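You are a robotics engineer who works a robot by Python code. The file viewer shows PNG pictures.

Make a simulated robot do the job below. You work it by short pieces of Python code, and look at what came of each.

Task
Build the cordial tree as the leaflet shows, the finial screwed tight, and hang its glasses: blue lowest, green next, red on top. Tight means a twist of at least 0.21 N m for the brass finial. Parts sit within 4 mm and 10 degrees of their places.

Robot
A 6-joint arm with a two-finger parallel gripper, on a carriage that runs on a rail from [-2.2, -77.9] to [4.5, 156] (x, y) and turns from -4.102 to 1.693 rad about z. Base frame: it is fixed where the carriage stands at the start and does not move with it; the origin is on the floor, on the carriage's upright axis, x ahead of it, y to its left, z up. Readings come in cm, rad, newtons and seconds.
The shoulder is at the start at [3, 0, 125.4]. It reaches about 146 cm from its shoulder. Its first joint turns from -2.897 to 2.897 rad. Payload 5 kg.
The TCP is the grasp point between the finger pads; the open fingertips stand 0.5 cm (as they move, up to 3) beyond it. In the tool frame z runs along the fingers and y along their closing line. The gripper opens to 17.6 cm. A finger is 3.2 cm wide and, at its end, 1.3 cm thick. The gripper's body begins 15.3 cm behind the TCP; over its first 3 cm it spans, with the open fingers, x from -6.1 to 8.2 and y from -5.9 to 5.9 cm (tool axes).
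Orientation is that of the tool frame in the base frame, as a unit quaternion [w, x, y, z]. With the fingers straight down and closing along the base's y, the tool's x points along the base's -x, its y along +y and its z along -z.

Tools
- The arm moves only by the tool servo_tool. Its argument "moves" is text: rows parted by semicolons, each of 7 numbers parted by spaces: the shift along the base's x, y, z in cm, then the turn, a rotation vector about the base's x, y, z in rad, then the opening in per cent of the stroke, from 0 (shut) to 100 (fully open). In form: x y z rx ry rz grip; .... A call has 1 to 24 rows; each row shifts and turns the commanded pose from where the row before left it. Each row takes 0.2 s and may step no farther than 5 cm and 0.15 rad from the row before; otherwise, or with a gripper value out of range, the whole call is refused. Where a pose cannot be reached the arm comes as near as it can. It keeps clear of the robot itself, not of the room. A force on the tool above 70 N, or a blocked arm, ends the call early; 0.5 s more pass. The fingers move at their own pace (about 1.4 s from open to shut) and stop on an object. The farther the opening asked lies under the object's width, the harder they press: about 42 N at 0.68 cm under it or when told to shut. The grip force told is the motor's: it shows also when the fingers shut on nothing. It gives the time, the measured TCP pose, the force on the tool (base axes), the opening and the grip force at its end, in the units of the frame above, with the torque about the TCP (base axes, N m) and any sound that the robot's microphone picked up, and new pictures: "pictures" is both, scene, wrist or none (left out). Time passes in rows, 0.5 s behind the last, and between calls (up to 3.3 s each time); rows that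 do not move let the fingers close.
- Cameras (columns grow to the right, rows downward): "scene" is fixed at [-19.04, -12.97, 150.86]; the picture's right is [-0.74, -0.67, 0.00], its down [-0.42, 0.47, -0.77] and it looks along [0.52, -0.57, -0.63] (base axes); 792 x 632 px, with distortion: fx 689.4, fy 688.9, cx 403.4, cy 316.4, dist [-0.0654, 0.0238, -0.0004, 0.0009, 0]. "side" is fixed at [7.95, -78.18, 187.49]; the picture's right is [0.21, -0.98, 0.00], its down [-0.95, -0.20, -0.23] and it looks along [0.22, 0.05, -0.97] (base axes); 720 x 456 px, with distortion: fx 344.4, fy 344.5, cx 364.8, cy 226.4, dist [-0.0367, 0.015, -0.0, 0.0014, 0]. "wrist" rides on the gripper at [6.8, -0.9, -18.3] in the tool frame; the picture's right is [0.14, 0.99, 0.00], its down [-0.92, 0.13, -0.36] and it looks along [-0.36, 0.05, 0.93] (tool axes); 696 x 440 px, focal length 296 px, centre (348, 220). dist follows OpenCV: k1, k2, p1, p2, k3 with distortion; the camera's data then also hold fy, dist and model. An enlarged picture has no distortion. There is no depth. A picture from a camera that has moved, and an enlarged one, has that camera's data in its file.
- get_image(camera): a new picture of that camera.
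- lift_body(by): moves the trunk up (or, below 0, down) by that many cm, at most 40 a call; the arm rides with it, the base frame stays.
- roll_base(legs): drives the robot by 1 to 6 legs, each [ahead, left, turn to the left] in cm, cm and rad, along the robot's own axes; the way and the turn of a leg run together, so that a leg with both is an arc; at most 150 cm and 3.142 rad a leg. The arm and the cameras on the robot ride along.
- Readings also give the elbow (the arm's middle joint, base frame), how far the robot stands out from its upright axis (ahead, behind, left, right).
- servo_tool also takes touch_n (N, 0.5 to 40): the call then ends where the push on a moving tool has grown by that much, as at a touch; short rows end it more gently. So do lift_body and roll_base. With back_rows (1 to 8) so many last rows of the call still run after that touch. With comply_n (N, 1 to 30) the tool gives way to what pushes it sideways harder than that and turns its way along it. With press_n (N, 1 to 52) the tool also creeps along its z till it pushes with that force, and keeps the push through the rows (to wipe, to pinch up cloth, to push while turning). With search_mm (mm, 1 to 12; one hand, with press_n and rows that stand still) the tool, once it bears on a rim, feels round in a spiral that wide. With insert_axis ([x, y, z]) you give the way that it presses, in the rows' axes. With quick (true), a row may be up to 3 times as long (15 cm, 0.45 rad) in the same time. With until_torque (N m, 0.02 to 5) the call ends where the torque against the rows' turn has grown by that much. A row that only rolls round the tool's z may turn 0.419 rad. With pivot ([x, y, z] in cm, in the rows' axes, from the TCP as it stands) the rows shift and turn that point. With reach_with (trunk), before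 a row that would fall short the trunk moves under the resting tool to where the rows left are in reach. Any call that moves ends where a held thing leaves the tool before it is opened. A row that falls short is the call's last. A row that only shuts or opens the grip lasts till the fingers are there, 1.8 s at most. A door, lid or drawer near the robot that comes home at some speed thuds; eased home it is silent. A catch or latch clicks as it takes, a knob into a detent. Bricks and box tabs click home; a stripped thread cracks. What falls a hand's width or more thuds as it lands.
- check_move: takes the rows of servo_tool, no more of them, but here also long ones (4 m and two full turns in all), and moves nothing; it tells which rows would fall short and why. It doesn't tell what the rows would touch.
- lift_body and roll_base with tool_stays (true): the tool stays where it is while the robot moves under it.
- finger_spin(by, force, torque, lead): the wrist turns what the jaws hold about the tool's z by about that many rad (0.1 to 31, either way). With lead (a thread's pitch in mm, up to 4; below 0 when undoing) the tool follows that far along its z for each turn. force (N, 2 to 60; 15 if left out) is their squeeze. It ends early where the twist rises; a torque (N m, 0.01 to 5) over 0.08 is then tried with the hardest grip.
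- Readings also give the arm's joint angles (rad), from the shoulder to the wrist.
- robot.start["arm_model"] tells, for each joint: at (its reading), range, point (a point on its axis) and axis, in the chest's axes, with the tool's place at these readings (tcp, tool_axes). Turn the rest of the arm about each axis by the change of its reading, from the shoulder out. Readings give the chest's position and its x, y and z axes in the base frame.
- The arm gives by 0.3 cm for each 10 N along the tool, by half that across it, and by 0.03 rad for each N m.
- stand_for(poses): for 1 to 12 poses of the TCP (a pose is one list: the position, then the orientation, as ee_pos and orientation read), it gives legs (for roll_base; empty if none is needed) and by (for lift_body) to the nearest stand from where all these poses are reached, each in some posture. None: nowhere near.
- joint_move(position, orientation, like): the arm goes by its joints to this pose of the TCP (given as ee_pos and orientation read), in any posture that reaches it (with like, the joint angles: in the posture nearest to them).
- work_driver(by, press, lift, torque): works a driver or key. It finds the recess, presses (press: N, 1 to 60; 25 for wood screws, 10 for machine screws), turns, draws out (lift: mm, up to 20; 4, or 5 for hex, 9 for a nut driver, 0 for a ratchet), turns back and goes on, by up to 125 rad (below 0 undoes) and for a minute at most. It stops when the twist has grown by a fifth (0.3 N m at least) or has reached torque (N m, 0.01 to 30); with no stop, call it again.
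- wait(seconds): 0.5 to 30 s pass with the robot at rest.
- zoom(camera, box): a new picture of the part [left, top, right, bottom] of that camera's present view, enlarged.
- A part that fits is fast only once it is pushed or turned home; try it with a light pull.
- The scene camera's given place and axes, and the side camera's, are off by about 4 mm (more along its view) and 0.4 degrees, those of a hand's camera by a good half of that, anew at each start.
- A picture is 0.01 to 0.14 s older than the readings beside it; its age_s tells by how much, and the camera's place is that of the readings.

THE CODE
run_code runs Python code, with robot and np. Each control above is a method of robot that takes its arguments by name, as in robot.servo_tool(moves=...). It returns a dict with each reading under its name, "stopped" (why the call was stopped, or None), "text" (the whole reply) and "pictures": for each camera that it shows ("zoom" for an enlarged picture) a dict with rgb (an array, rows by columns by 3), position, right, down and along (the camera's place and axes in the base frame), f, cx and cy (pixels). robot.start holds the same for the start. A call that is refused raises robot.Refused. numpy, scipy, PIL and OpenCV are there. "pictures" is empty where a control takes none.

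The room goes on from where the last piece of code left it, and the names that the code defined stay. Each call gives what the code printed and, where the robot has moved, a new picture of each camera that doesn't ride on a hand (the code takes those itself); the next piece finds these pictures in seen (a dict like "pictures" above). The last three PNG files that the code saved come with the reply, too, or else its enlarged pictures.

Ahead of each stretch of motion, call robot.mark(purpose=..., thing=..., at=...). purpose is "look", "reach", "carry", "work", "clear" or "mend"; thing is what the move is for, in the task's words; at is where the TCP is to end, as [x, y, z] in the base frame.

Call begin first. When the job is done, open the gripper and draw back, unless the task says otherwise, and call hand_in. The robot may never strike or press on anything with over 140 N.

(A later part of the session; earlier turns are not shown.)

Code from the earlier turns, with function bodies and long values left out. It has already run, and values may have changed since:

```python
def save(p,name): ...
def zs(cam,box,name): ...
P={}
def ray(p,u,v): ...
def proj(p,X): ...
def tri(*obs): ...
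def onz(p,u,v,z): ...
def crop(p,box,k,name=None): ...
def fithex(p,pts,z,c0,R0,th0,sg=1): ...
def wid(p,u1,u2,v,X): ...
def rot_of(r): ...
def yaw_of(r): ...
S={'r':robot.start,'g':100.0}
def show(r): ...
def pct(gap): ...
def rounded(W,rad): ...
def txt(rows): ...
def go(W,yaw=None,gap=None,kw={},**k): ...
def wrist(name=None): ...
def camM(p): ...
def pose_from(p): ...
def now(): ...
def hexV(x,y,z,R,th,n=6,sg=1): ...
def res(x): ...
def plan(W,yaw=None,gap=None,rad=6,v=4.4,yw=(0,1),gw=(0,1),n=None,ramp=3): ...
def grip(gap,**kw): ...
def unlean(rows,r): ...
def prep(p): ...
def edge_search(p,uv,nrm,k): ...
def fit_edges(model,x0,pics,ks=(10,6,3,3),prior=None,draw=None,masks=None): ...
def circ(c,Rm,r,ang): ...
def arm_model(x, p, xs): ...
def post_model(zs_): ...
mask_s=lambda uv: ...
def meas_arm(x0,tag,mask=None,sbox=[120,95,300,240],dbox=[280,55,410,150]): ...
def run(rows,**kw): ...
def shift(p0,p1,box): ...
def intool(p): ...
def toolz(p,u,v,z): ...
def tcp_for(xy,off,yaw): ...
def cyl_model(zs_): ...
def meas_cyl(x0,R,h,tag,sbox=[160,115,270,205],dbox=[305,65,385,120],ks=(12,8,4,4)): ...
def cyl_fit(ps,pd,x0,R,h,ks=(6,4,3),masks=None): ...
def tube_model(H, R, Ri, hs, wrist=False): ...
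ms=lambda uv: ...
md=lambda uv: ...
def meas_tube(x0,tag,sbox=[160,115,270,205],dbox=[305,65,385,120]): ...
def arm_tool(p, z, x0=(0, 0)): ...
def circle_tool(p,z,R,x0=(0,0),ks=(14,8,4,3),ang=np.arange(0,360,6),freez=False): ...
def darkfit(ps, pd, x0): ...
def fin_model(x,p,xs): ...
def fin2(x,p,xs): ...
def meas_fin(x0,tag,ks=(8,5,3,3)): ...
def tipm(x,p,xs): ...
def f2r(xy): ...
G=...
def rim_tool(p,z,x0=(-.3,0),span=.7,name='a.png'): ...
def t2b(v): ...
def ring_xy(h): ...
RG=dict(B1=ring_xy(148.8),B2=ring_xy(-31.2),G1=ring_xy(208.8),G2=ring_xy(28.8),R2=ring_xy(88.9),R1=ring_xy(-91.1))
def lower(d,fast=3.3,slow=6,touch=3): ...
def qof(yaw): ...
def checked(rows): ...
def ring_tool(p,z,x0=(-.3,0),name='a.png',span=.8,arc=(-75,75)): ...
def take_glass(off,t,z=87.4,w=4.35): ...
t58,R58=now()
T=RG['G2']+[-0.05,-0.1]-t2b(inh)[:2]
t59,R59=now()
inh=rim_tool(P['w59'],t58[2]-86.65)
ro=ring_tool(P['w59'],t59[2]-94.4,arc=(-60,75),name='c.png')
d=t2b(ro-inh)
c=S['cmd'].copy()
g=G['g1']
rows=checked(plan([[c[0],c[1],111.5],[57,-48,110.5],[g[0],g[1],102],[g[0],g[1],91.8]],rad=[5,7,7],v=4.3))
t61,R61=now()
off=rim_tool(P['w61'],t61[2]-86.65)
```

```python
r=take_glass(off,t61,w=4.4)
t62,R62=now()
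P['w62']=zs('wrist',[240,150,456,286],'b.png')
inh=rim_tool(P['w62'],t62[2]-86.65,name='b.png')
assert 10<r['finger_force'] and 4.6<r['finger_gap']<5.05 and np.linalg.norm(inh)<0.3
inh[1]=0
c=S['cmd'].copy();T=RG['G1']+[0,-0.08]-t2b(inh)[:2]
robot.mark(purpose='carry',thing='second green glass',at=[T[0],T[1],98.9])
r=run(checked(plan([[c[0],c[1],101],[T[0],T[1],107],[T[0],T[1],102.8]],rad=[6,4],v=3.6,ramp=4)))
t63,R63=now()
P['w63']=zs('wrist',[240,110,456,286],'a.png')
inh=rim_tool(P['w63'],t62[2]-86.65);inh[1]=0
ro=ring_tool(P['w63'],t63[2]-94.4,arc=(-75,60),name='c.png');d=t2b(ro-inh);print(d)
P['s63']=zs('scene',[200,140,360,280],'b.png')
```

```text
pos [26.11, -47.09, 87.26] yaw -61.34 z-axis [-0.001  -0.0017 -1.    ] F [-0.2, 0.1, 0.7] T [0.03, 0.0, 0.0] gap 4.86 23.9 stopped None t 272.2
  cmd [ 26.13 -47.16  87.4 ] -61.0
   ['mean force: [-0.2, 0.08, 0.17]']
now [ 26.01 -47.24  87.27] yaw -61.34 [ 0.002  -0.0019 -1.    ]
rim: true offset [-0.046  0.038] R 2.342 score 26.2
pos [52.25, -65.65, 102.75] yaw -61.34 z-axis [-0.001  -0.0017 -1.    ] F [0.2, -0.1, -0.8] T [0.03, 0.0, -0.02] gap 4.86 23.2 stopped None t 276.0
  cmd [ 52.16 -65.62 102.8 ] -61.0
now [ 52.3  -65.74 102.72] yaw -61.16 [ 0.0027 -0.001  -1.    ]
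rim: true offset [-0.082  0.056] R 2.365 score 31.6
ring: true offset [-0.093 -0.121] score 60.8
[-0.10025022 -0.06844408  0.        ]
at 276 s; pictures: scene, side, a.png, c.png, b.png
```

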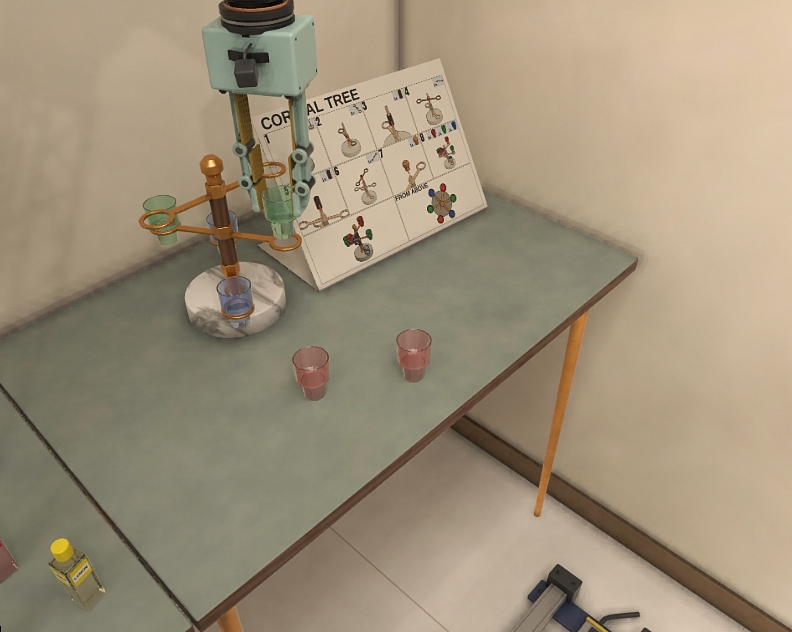

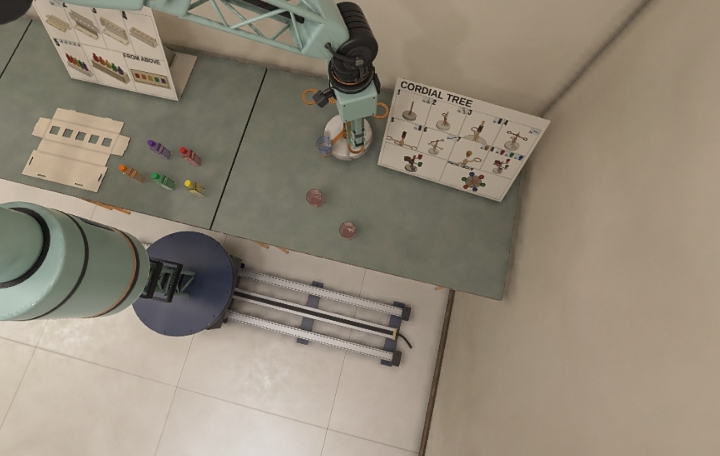

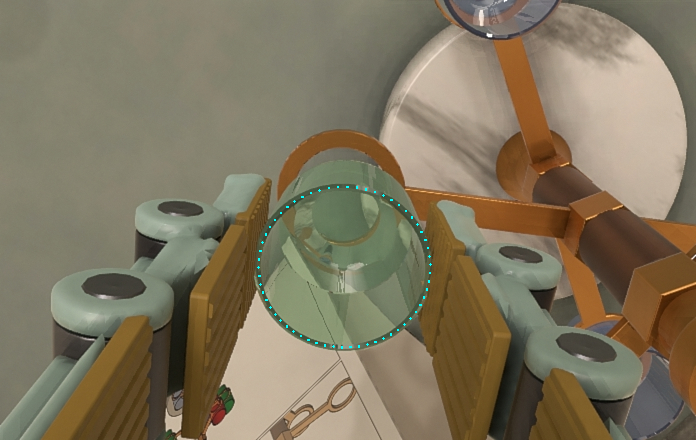

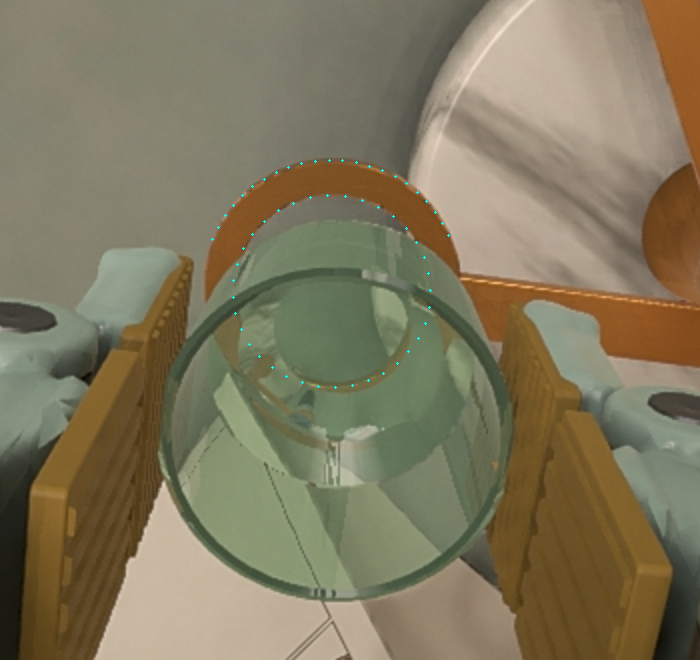

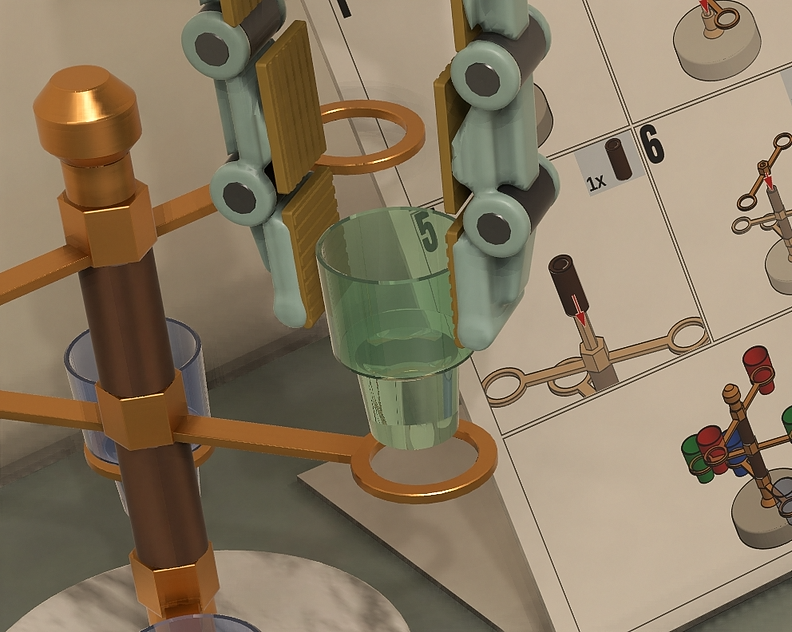

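```python
r=lower([-0.09,-0.06],fast=3.4,slow=5)
t64,R64=now()
P['w64']=zs('wrist',[240,110,456,286],'b.png')
P['s64']=zs('scene',[230,185,340,275],'a.png')
```

```text
pos [52.07, -65.72, 98.74] yaw -61.34 z-axis [ 0.  0. -1.] F [0.1, -0.2, -0.2] T [0.02, 0.02, -0.01] gap 4.86 24.1 stopped stopped in row 9: the force on the tool changed by as much as was asked; the commanded pose now lies on the row's line, as far along as the tool got t 278.8
  cmd [ 52.07 -65.68  98.74] -61.0
now [ 52.17 -65.86  98.87] yaw -61.32 [ 4.e-04 -6.e-04 -1.e+00]
at 279 s; pictures: scene, side, b.png, a.png
```

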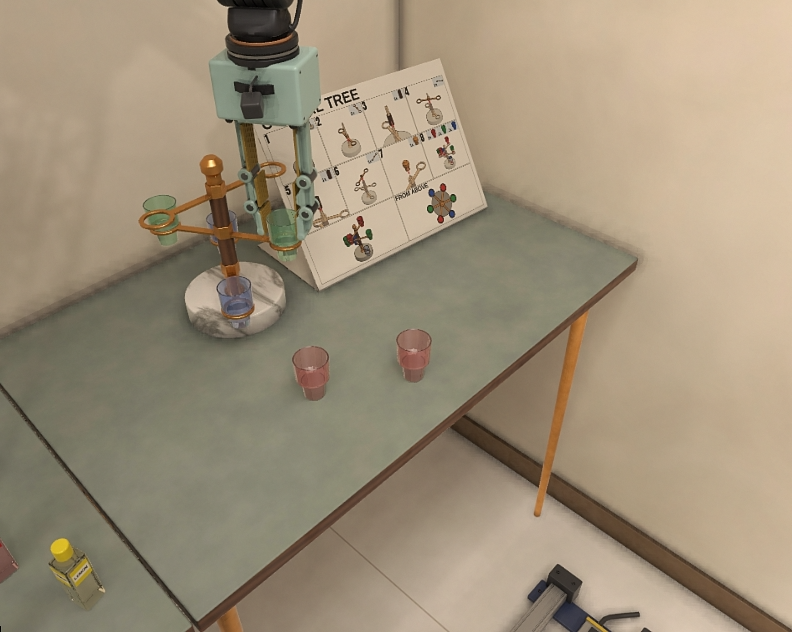

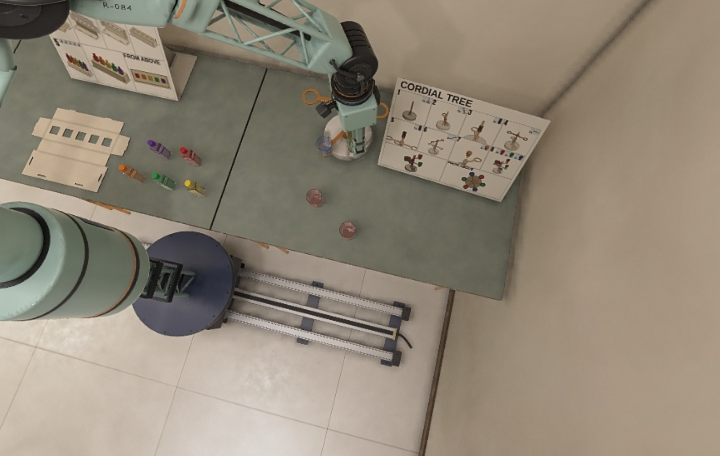

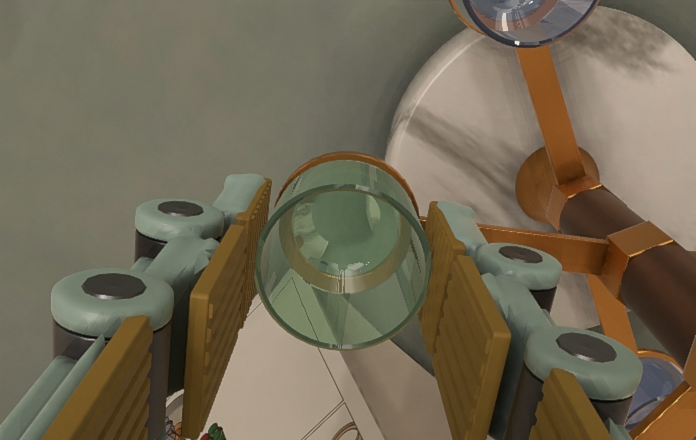

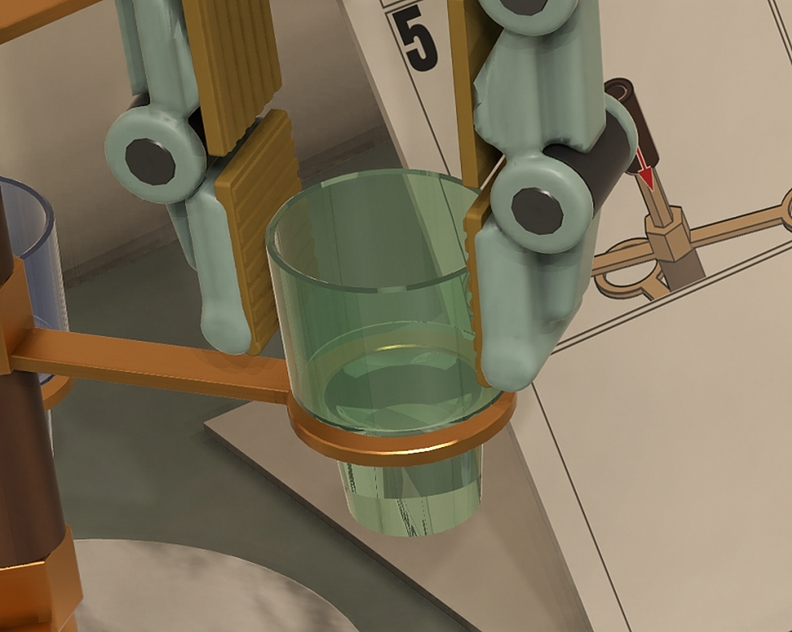

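```python
c=S['cmd'].copy();g=G['r2']
robot.mark(purpose='clear',thing='second green glass',at=[c[0],c[1],103])
S['g']=pct(6.5)
rows=checked(plan([[c[0],c[1],106],[g[0],g[1],103],[g[0],g[1],91.8]],yaw=-1,rad=[3.3,8],yw=(.22,.9),v=3.8))
r=run([[0,0,0,0,0,0,pct(6.5)]])
robot.mark(purpose='reach',thing='first red glass',at=[g[0],g[1],87.4])
r=run(rows)
t65,R65=now()
P['w65']=zs('wrist',[240,130,456,266],'b.png')
off=rim_tool(P['w65'],t65[2]-86.65)
```

```text
pos [52.07, -65.72, 98.74] yaw -61.34 z-axis [ 0.  0. -1.] F [-0.5, 0.3, 0.0] T [0.0, 0.01, -0.01] gap 6.43 0.0 stopped None t 279.6
  cmd [ 52.07 -65.68  98.74] -61.0
   ['mean force: [0.0, 0.5, 0.22]']
pos [28.6, -68.22, 91.79] yaw -1.03 z-axis [ 0.  0. -1.] F [0.0, 0.0, -0.5] T [-0.02, -0.03, -0.02] gap 6.48 0.0 stopped None t 282.9
  cmd [ 28.48 -68.11  91.8 ] -1.02
now [ 28.6  -68.11  91.65] yaw -1.09 [ 9.e-04  0.e+00 -1.e+00]
rim: true offset [ 0.053 -0.041] R 2.336 score 57.2
at 283 s; pictures: scene, side, b.png, a.png
```

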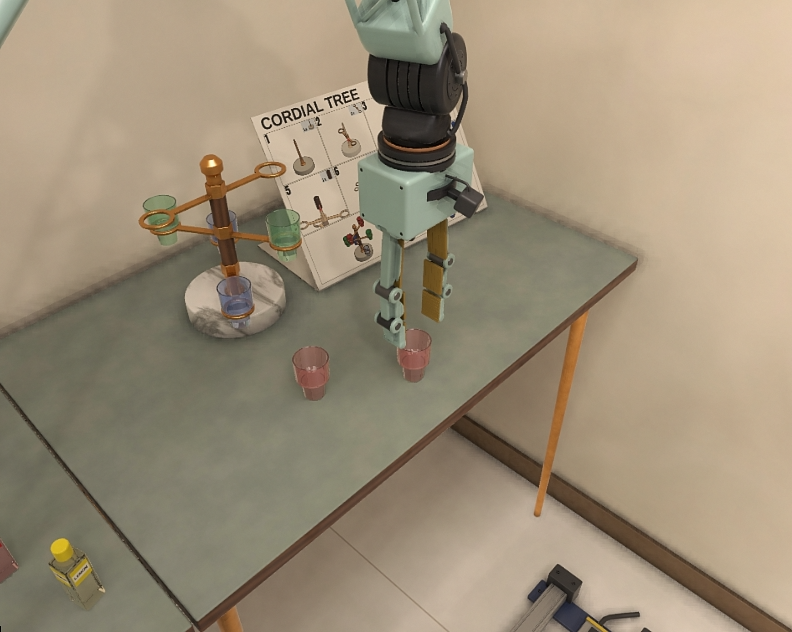

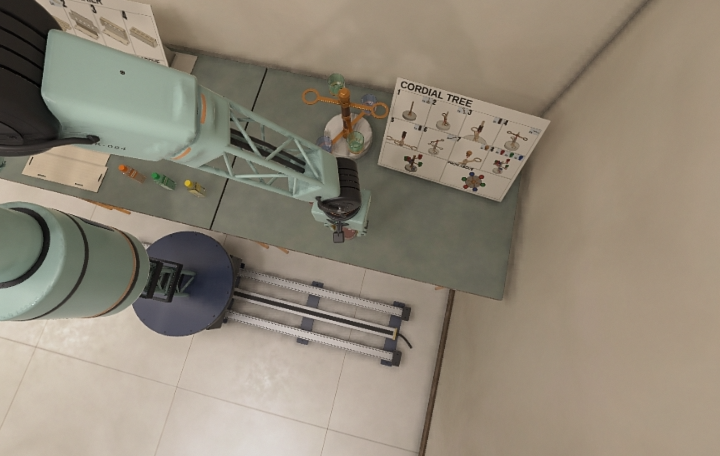

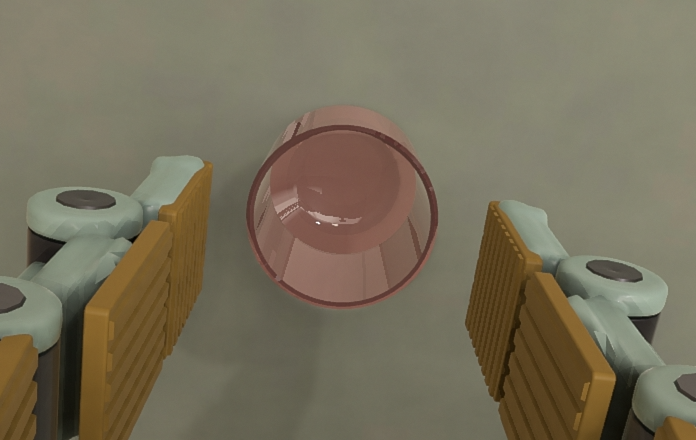

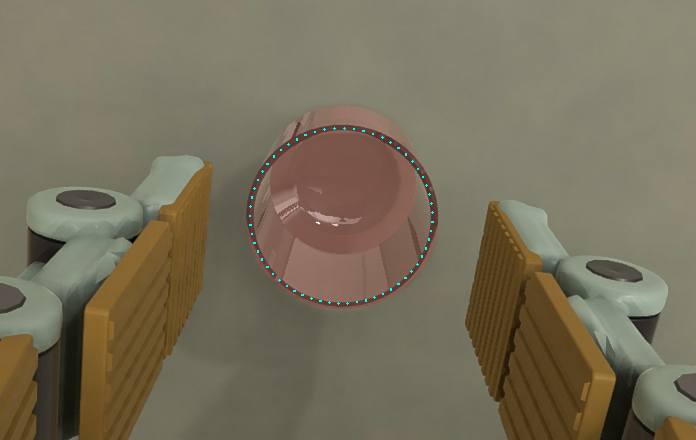

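```python
r=take_glass(off,t65,w=4.4)
t66,R66=now()
P['w66']=zs('wrist',[240,150,456,286],'b.png')
inh=rim_tool(P['w66'],t66[2]-86.65,name='b.png')
assert 10<r['finger_force'] and 4.6<r['finger_gap']<5.05 and np.linalg.norm(inh)<0.3
inh[1]=0
c=S['cmd'].copy();T=RG['R1']+[-0.05,-0.08]-t2b(inh)[:2]
robot.mark(purpose='carry',thing='first red glass',at=[T[0],T[1],105.8])
r=run(checked(plan([[c[0],c[1],100],[46,-69.8,113],[T[0],T[1],113],[T[0],T[1],109.8]],rad=[6,7,3],v=3.7,ramp=4)))
t67,R67=now()
P['w67']=zs('wrist',[240,110,456,286],'a.png')
inh=rim_tool(P['w67'],t66[2]-86.65);inh[1]=0
ro=ring_tool(P['w67'],t67[2]-101.4,arc=(-75,60),name='c.png');d=t2b(ro-inh);print(d)
P['s67']=zs('scene',[190,70,350,210],'b.png')
```

```text
pos [28.59, -68.01, 87.36] yaw -1.15 z-axis [ 0.  0. -1.] F [0.4, 0.4, 0.1] T [-0.01, 0.0, 0.0] gap 4.89 23.8 stopped None t 285.3
  cmd [ 28.45 -68.1   87.4 ] -1.02
   ['mean force: [-0.11, -0.37, 0.28]']
now [ 28.76 -67.97  87.38] yaw -1.03 [ 1.3e-03 -3.0e-04 -1.0e+00]
rim: true offset [ 0.072 -0.038] R 2.342 score 39.5
pos [60.93, -70.75, 110.09] yaw -1.15 z-axis [ 0.002  0.002 -1.   ] F [0.9, 0.5, -0.3] T [0.01, -0.02, -0.02] gap 4.89 23.9 stopped None t 289.4
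  cmd [ 60.78 -70.84 109.8 ] -1.02
now [ 61.14 -70.77 109.94] yaw -1.14 [ 8.e-04  6.e-04 -1.e+00]
rim: true offset [ 0.064 -0.039] R 2.342 score 35.8
ring: true offset [ 0.219 -0.124] score 57.1
[-0.15770421 -0.12082602  0.        ]
at 289 s; pictures: scene, side, a.png, c.png, b.png
```

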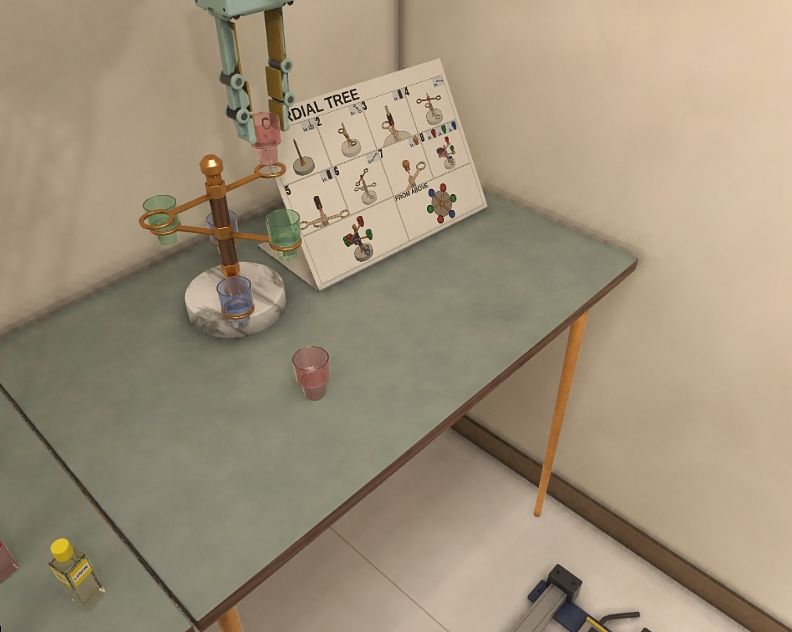

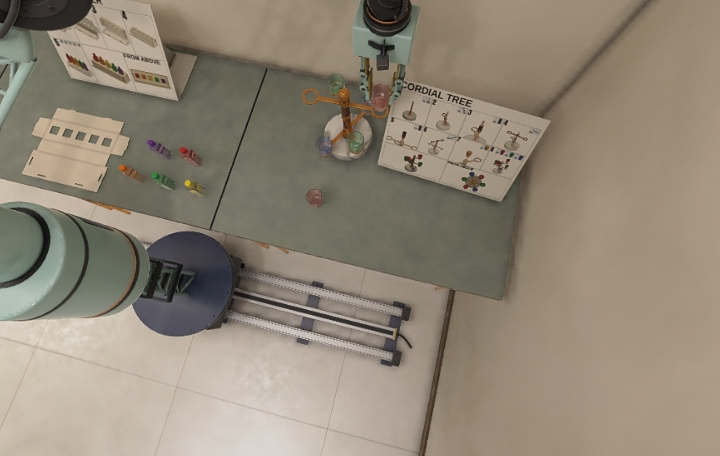

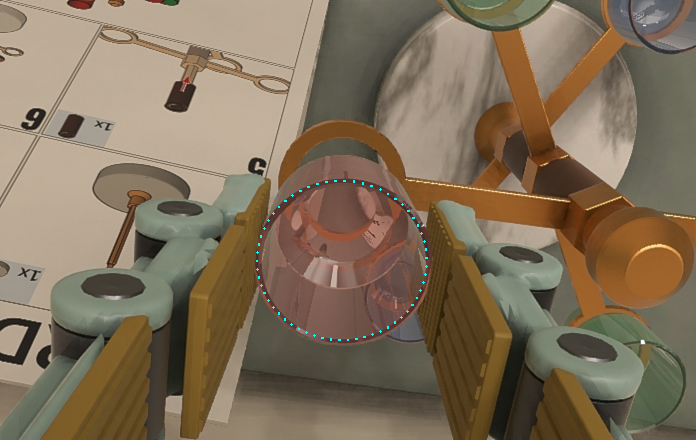

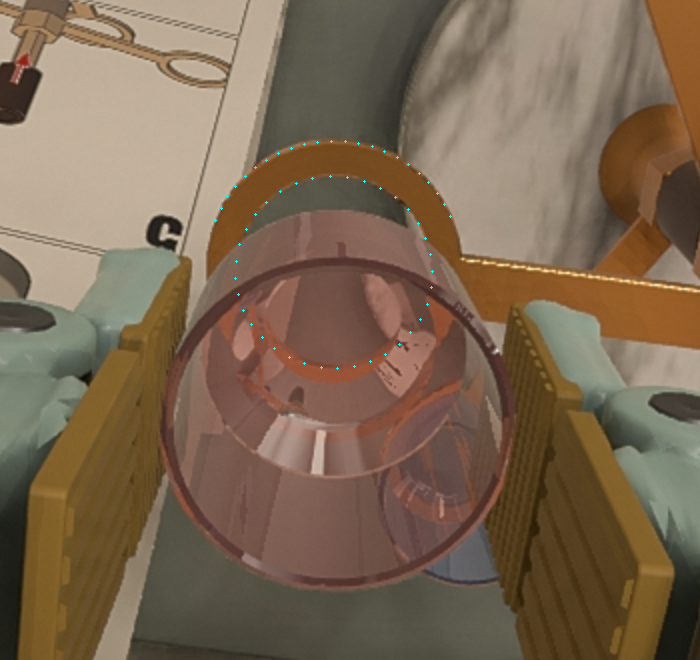

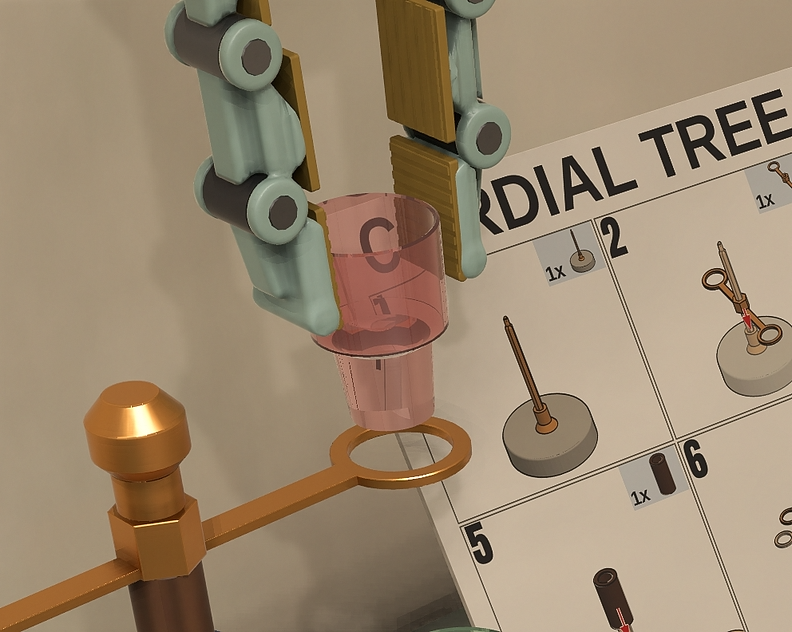

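```python
r=lower([-0.11,-0.1],fast=3.5,slow=5)
t68,R68=now()
P['w68']=zs('wrist',[240,110,456,286],'b.png')
P['s68']=zs('scene',[215,110,325,200],'a.png')
```

```text
pos [60.66, -70.84, 106.06] yaw -1.15 z-axis [ 0.002  0.002 -1.   ] F [0.9, 0.7, 1.1] T [0.01, -0.02, -0.04] gap 4.89 23.7 stopped stopped in row 9: the force on the tool changed by as much as was asked; the commanded pose now lies on the row's line, as far along as the tool got t 292.2
  cmd [ 60.67 -70.94 106.06] -1.02
now [ 60.75 -71.   105.89] yaw -1.13 [ 8.0e-04  1.9e-03 -1.0e+00]
at 292 s; pictures: scene, side, b.png, a.png
```

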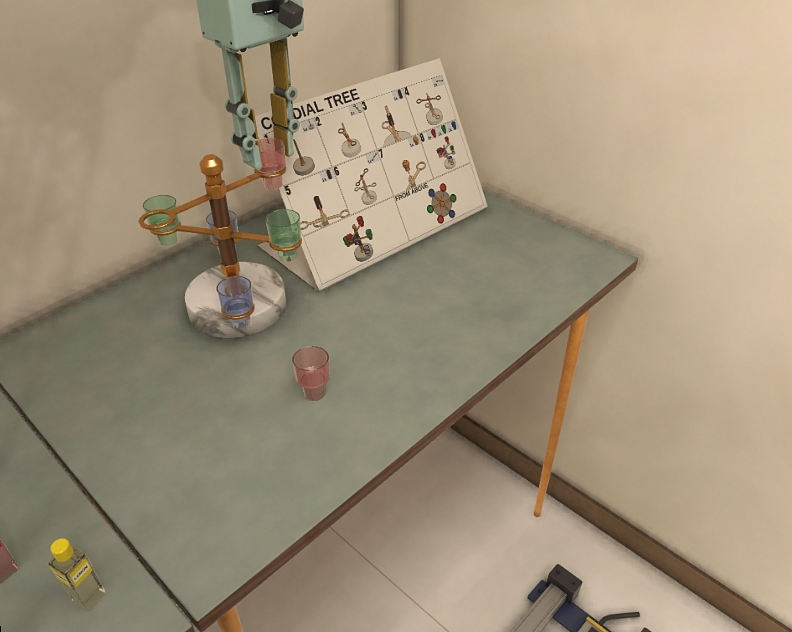

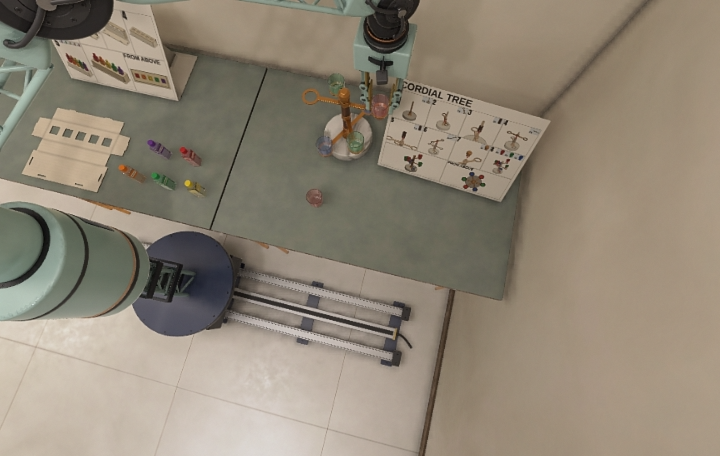

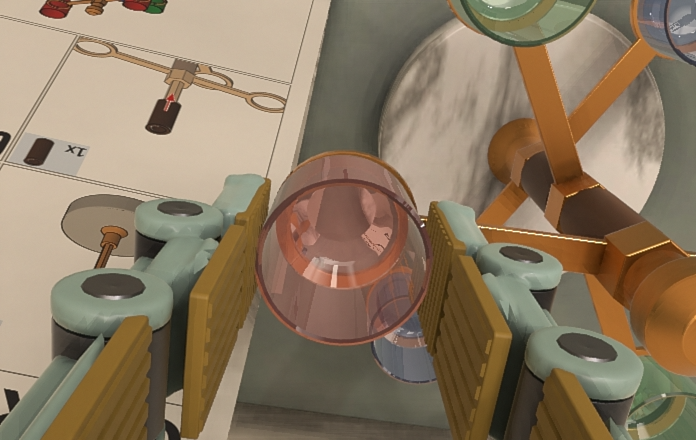

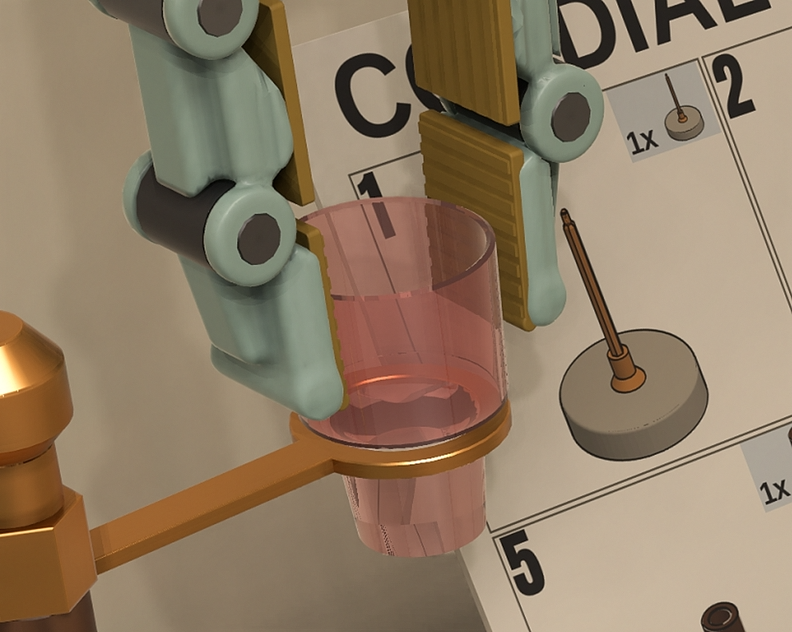

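```python
c=S['cmd'].copy();g=G['r1']
robot.mark(purpose='clear',thing='first red glass',at=[c[0],c[1],110])
S['g']=pct(6.5)
rows=checked(plan([[c[0],c[1],113.5],[g[0],g[1],108],[g[0],g[1],91.8]],rad=[3.5,10],v=4.0))
r=run([[0,0,0,0,0,0,pct(6.5)]])
robot.mark(purpose='reach',thing='second red glass',at=[g[0],g[1],87.4])
r=run(rows)
t69,R69=now()
P['w69']=zs('wrist',[240,130,456,266],'b.png')
off=rim_tool(P['w69'],t69[2]-86.65)
```

```text
pos [60.65, -70.83, 106.05] yaw -1.15 z-axis [ 0.     0.002 -1.   ] F [-0.3, -0.9, 0.2] T [0.01, -0.01, 0.01] gap 6.51 0.1 stopped None t 293.0
  cmd [ 60.67 -70.94 106.06] -1.02
   ['mean force: [0.68, 0.3, 0.23]']
pos [36.53, -55.8, 91.86] yaw -1.15 z-axis [ 0.     0.002 -1.   ] F [0.0, -0.4, 0.2] T [0.01, -0.01, 0.01] gap 6.51 0.1 stopped None t 296.5
  cmd [ 36.59 -55.8   91.8 ] -1.02
now [ 36.75 -55.78  91.74] yaw -1.05 [ 9.0e-04  3.6e-03 -1.0e+00]
rim: true offset [-0.018 -0.071] R 2.351 score 58.0
at 296 s; pictures: scene, side, b.png, a.png
```

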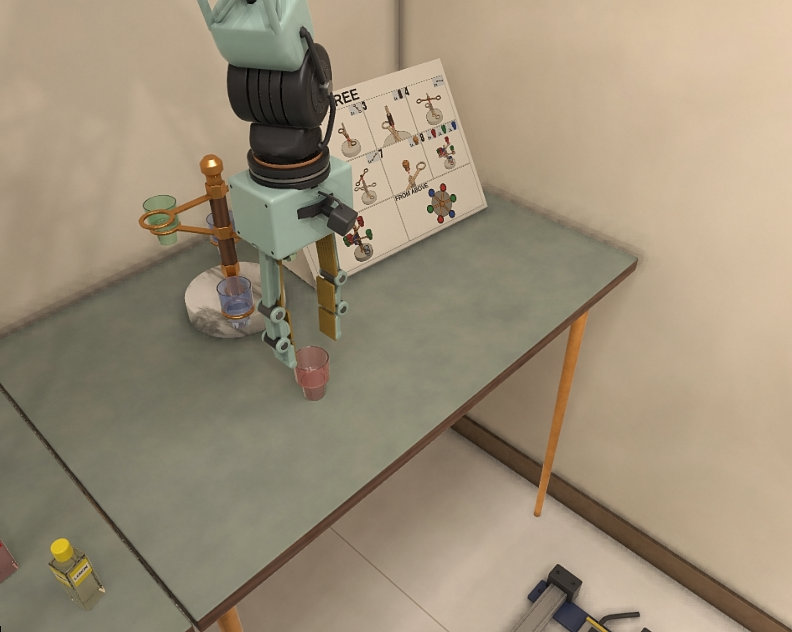

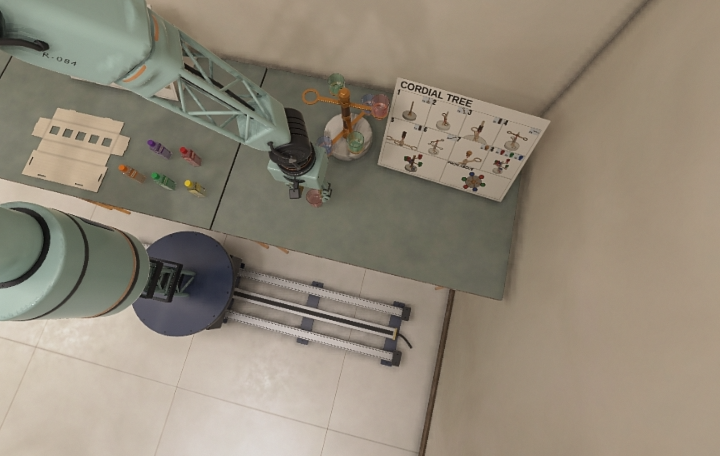

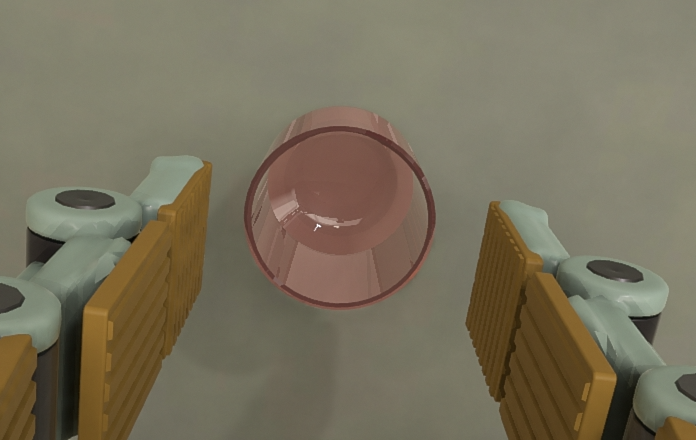

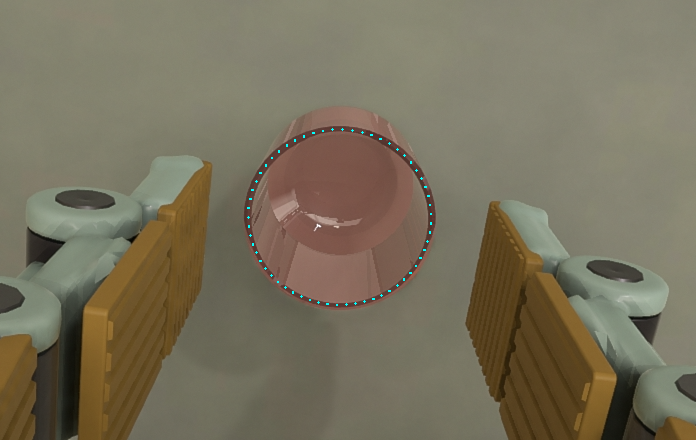

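```python
r=take_glass(off,t69,w=4.4)
t70,R70=now()
P['w70']=zs('wrist',[240,150,456,286],'b.png')
inh=rim_tool(P['w70'],t70[2]-86.65,name='b.png')
assert 10<r['finger_force'] and 4.6<r['finger_gap']<5.05 and np.linalg.norm(inh)<0.3
inh[1]=0
c=S['cmd'].copy();T=RG['R2']+[-0.08,-0.1]-t2b(inh)[:2]
robot.mark(purpose='carry',thing='second red glass',at=[T[0],T[1],105.9])
r=run(checked(plan([[c[0],c[1],101],[51,-52.5,113],[T[0],T[1],113],[T[0],T[1],109.8]],rad=[6,6,3],v=3.7,ramp=4)))
t71,R71=now()
P['w71']=zs('wrist',[240,110,456,286],'a.png')
inh=rim_tool(P['w71'],t70[2]-86.65);inh[1]=0
ro=ring_tool(P['w71'],t71[2]-101.4,arc=(-60,75),name='c.png');d=t2b(ro-inh);print(d)
P['s71']=zs('scene',[90,110,250,250],'b.png')
```

```text
pos [36.79, -56.06, 87.36] yaw -1.15 z-axis [ 0.     0.002 -1.   ] F [0.2, -0.1, 0.5] T [0.0, 0.0, 0.04] gap 4.84 24.1 stopped None t 299.1
  cmd [ 36.65 -55.81  87.4 ] -1.02
   ['mean force: [0.22, 0.31, 0.53]']
now [ 36.95 -56.06  87.32] yaw -1.17 [ 4.0e-04  1.4e-03 -1.0e+00]
rim: true offset [ 0.245 -0.041] R 2.341 score 39.2
pos [61.3, -51.02, 109.47] yaw -1.15 z-axis [ 0.     0.002 -1.   ] F [0.0, -0.7, -1.5] T [-0.03, -0.05, 0.01] gap 4.84 24.5 stopped None t 302.8
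  cmd [ 61.31 -50.87 109.8 ] -1.02
now [ 61.48 -50.97 109.23] yaw -1.07 [ 0.0017  0.0018 -1.    ]
rim: true offset [ 0.235 -0.044] R 2.341 score 39.8
ring: true offset [ 0.24  -0.006] score 60.2
[-0.00545769 -0.00546811  0.        ]
at 303 s; pictures: scene, side, a.png, c.png, b.png
```

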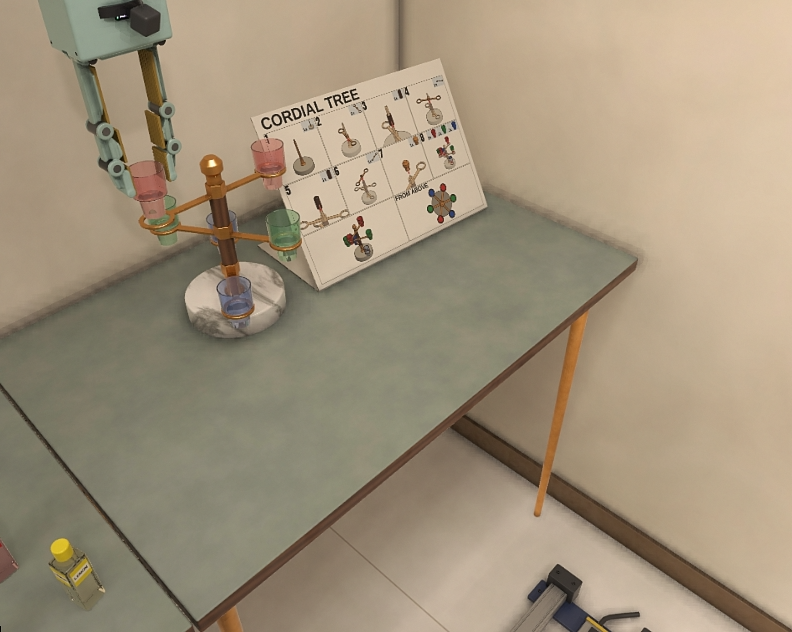

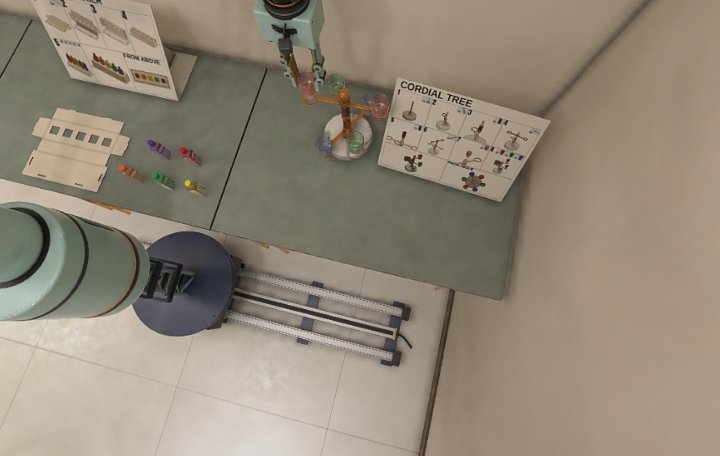

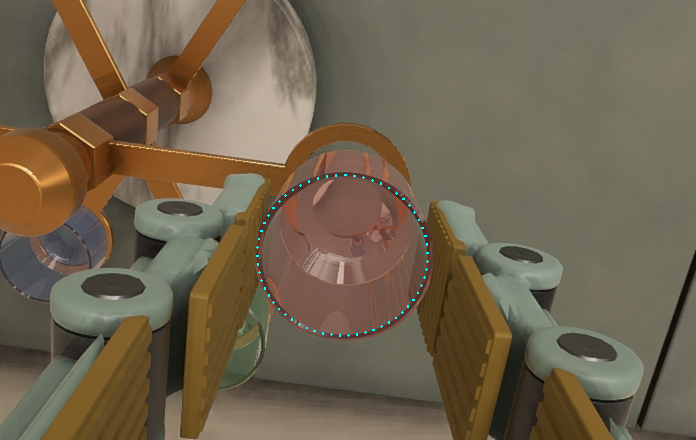

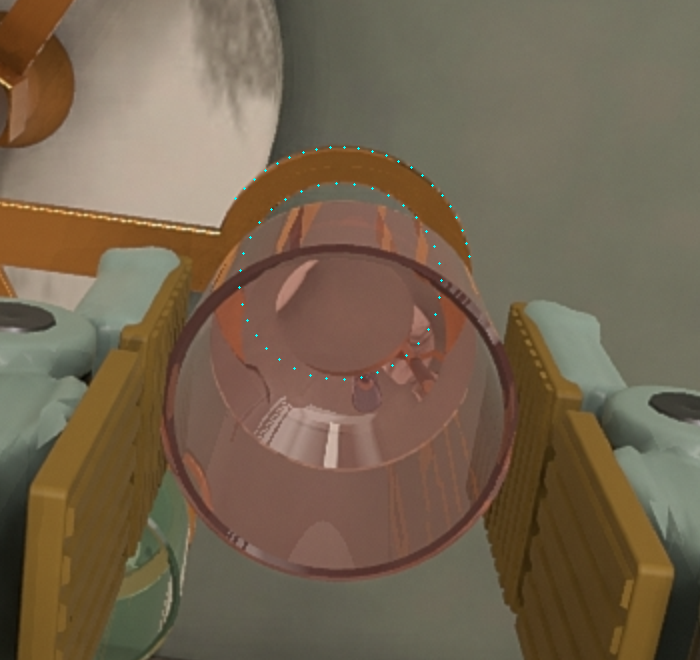

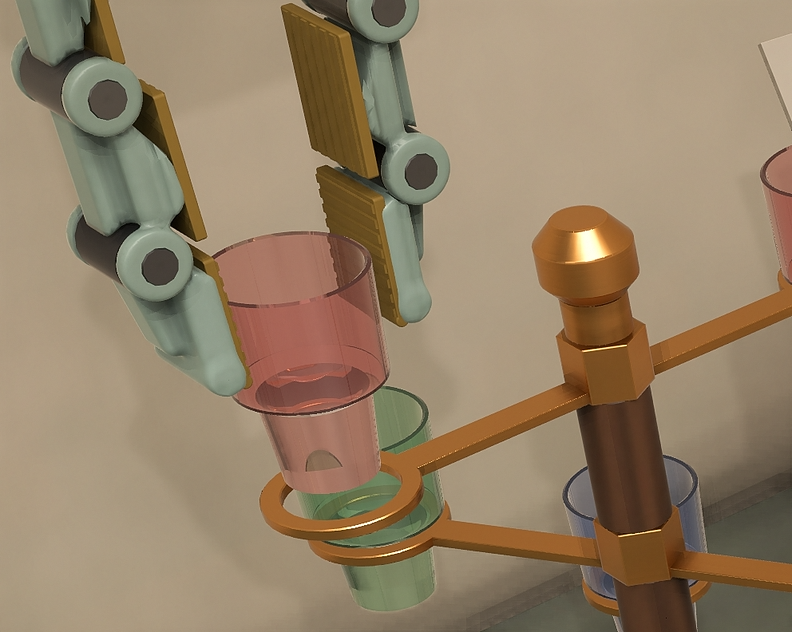

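```python
r=lower([0,0],fast=3.1,slow=6)
t72,R72=now()
P['w72']=zs('wrist',[240,110,456,286],'b.png')
P['s72']=zs('scene',[105,165,215,255],'a.png')
```

```text
pos [61.23, -50.99, 105.77] yaw -1.15 z-axis [-0.002  0.002 -1.   ] F [-0.4, -0.3, -1.1] T [0.0, 0.03, 0.02] gap 4.84 23.5 stopped stopped in row 9: the force on the tool changed by as much as was asked; the commanded pose now lies on the row's line, as far along as the tool got t 305.4
  cmd [ 61.31 -50.87 105.77] -1.02
now [ 61.39 -50.96 105.73] yaw -1.12 [-0.      0.0016 -1.    ]
at 305 s; pictures: scene, side, b.png, a.png
```

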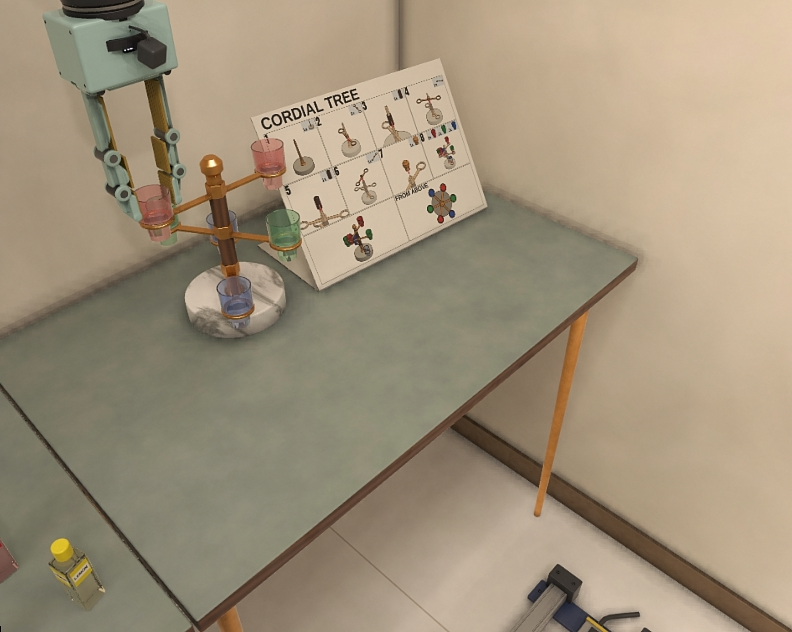

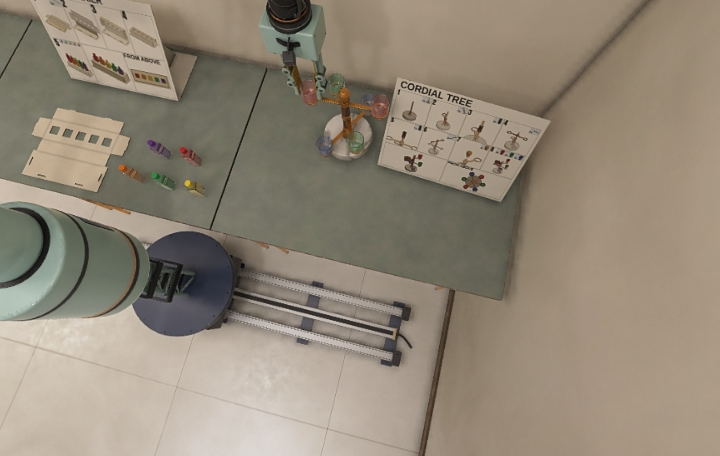

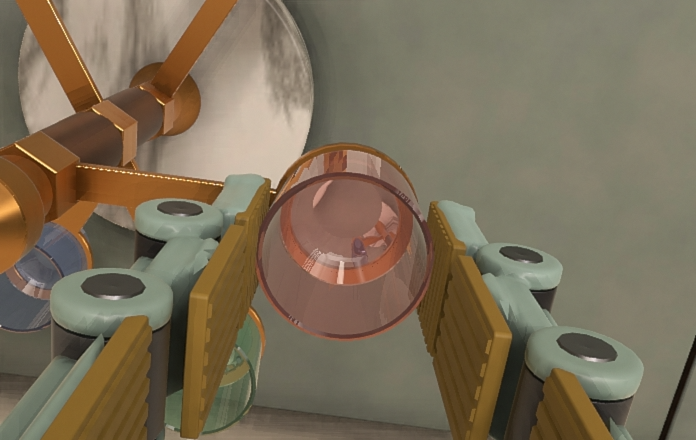

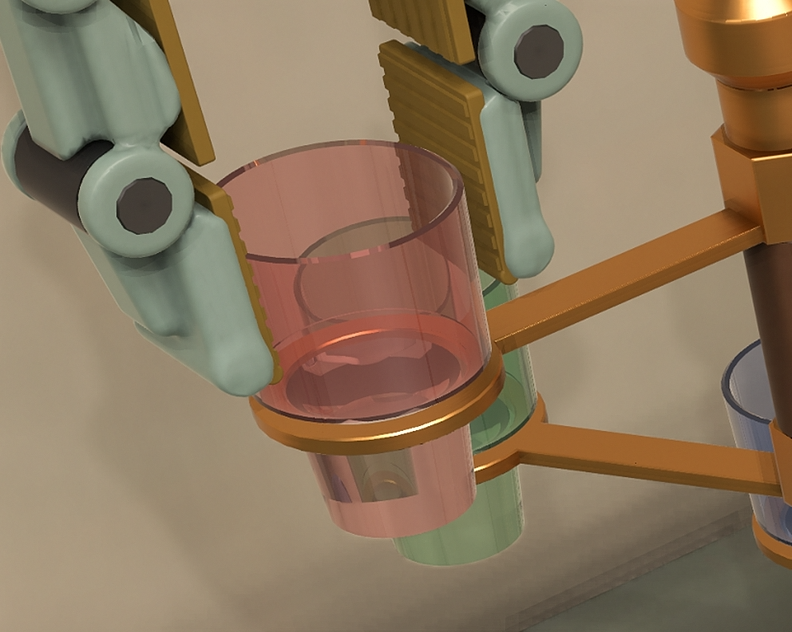

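```python
c=S['cmd'].copy()
robot.mark(purpose='clear',thing='second red glass',at=[50,-39,120])
S['g']=pct(6.5)
rows=checked(plan([[c[0],c[1],116],[50,-39,120]],gap=17.6,rad=[4.5],gw=(.4,.9),v=3.2))
r=run([[0,0,0,0,0,0,pct(6.5)]])
r=run(rows)
F1=zs('scene',[105,120,345,345],'a.png')
F2=zs('side',[280,62,420,168],'b.png')
F3=zs('wrist',[0,60,420,380],'c.png')
```

```text
pos [61.28, -50.99, 105.78] yaw -1.15 z-axis [-0.002  0.002 -1.   ] F [0.1, -0.7, 0.4] T [0.04, 0.04, 0.01] gap 6.49 0.1 stopped None t 306.2
  cmd [ 61.31 -50.87 105.77] -1.02
   ['mean force: [-0.34, -0.2, -0.06]']
pos [50.05, -39.01, 120.27] yaw -1.03 z-axis [ 0.004 -0.004 -1.   ] F [0.0, 0.1, 0.1] T [-0.03, -0.04, 0.0] gap 17.52 0.1 stopped None t 308.8
  cmd [ 50. -39. 120.] -1.02
at 309 s; pictures: scene, side, a.png, b.png, c.png
```

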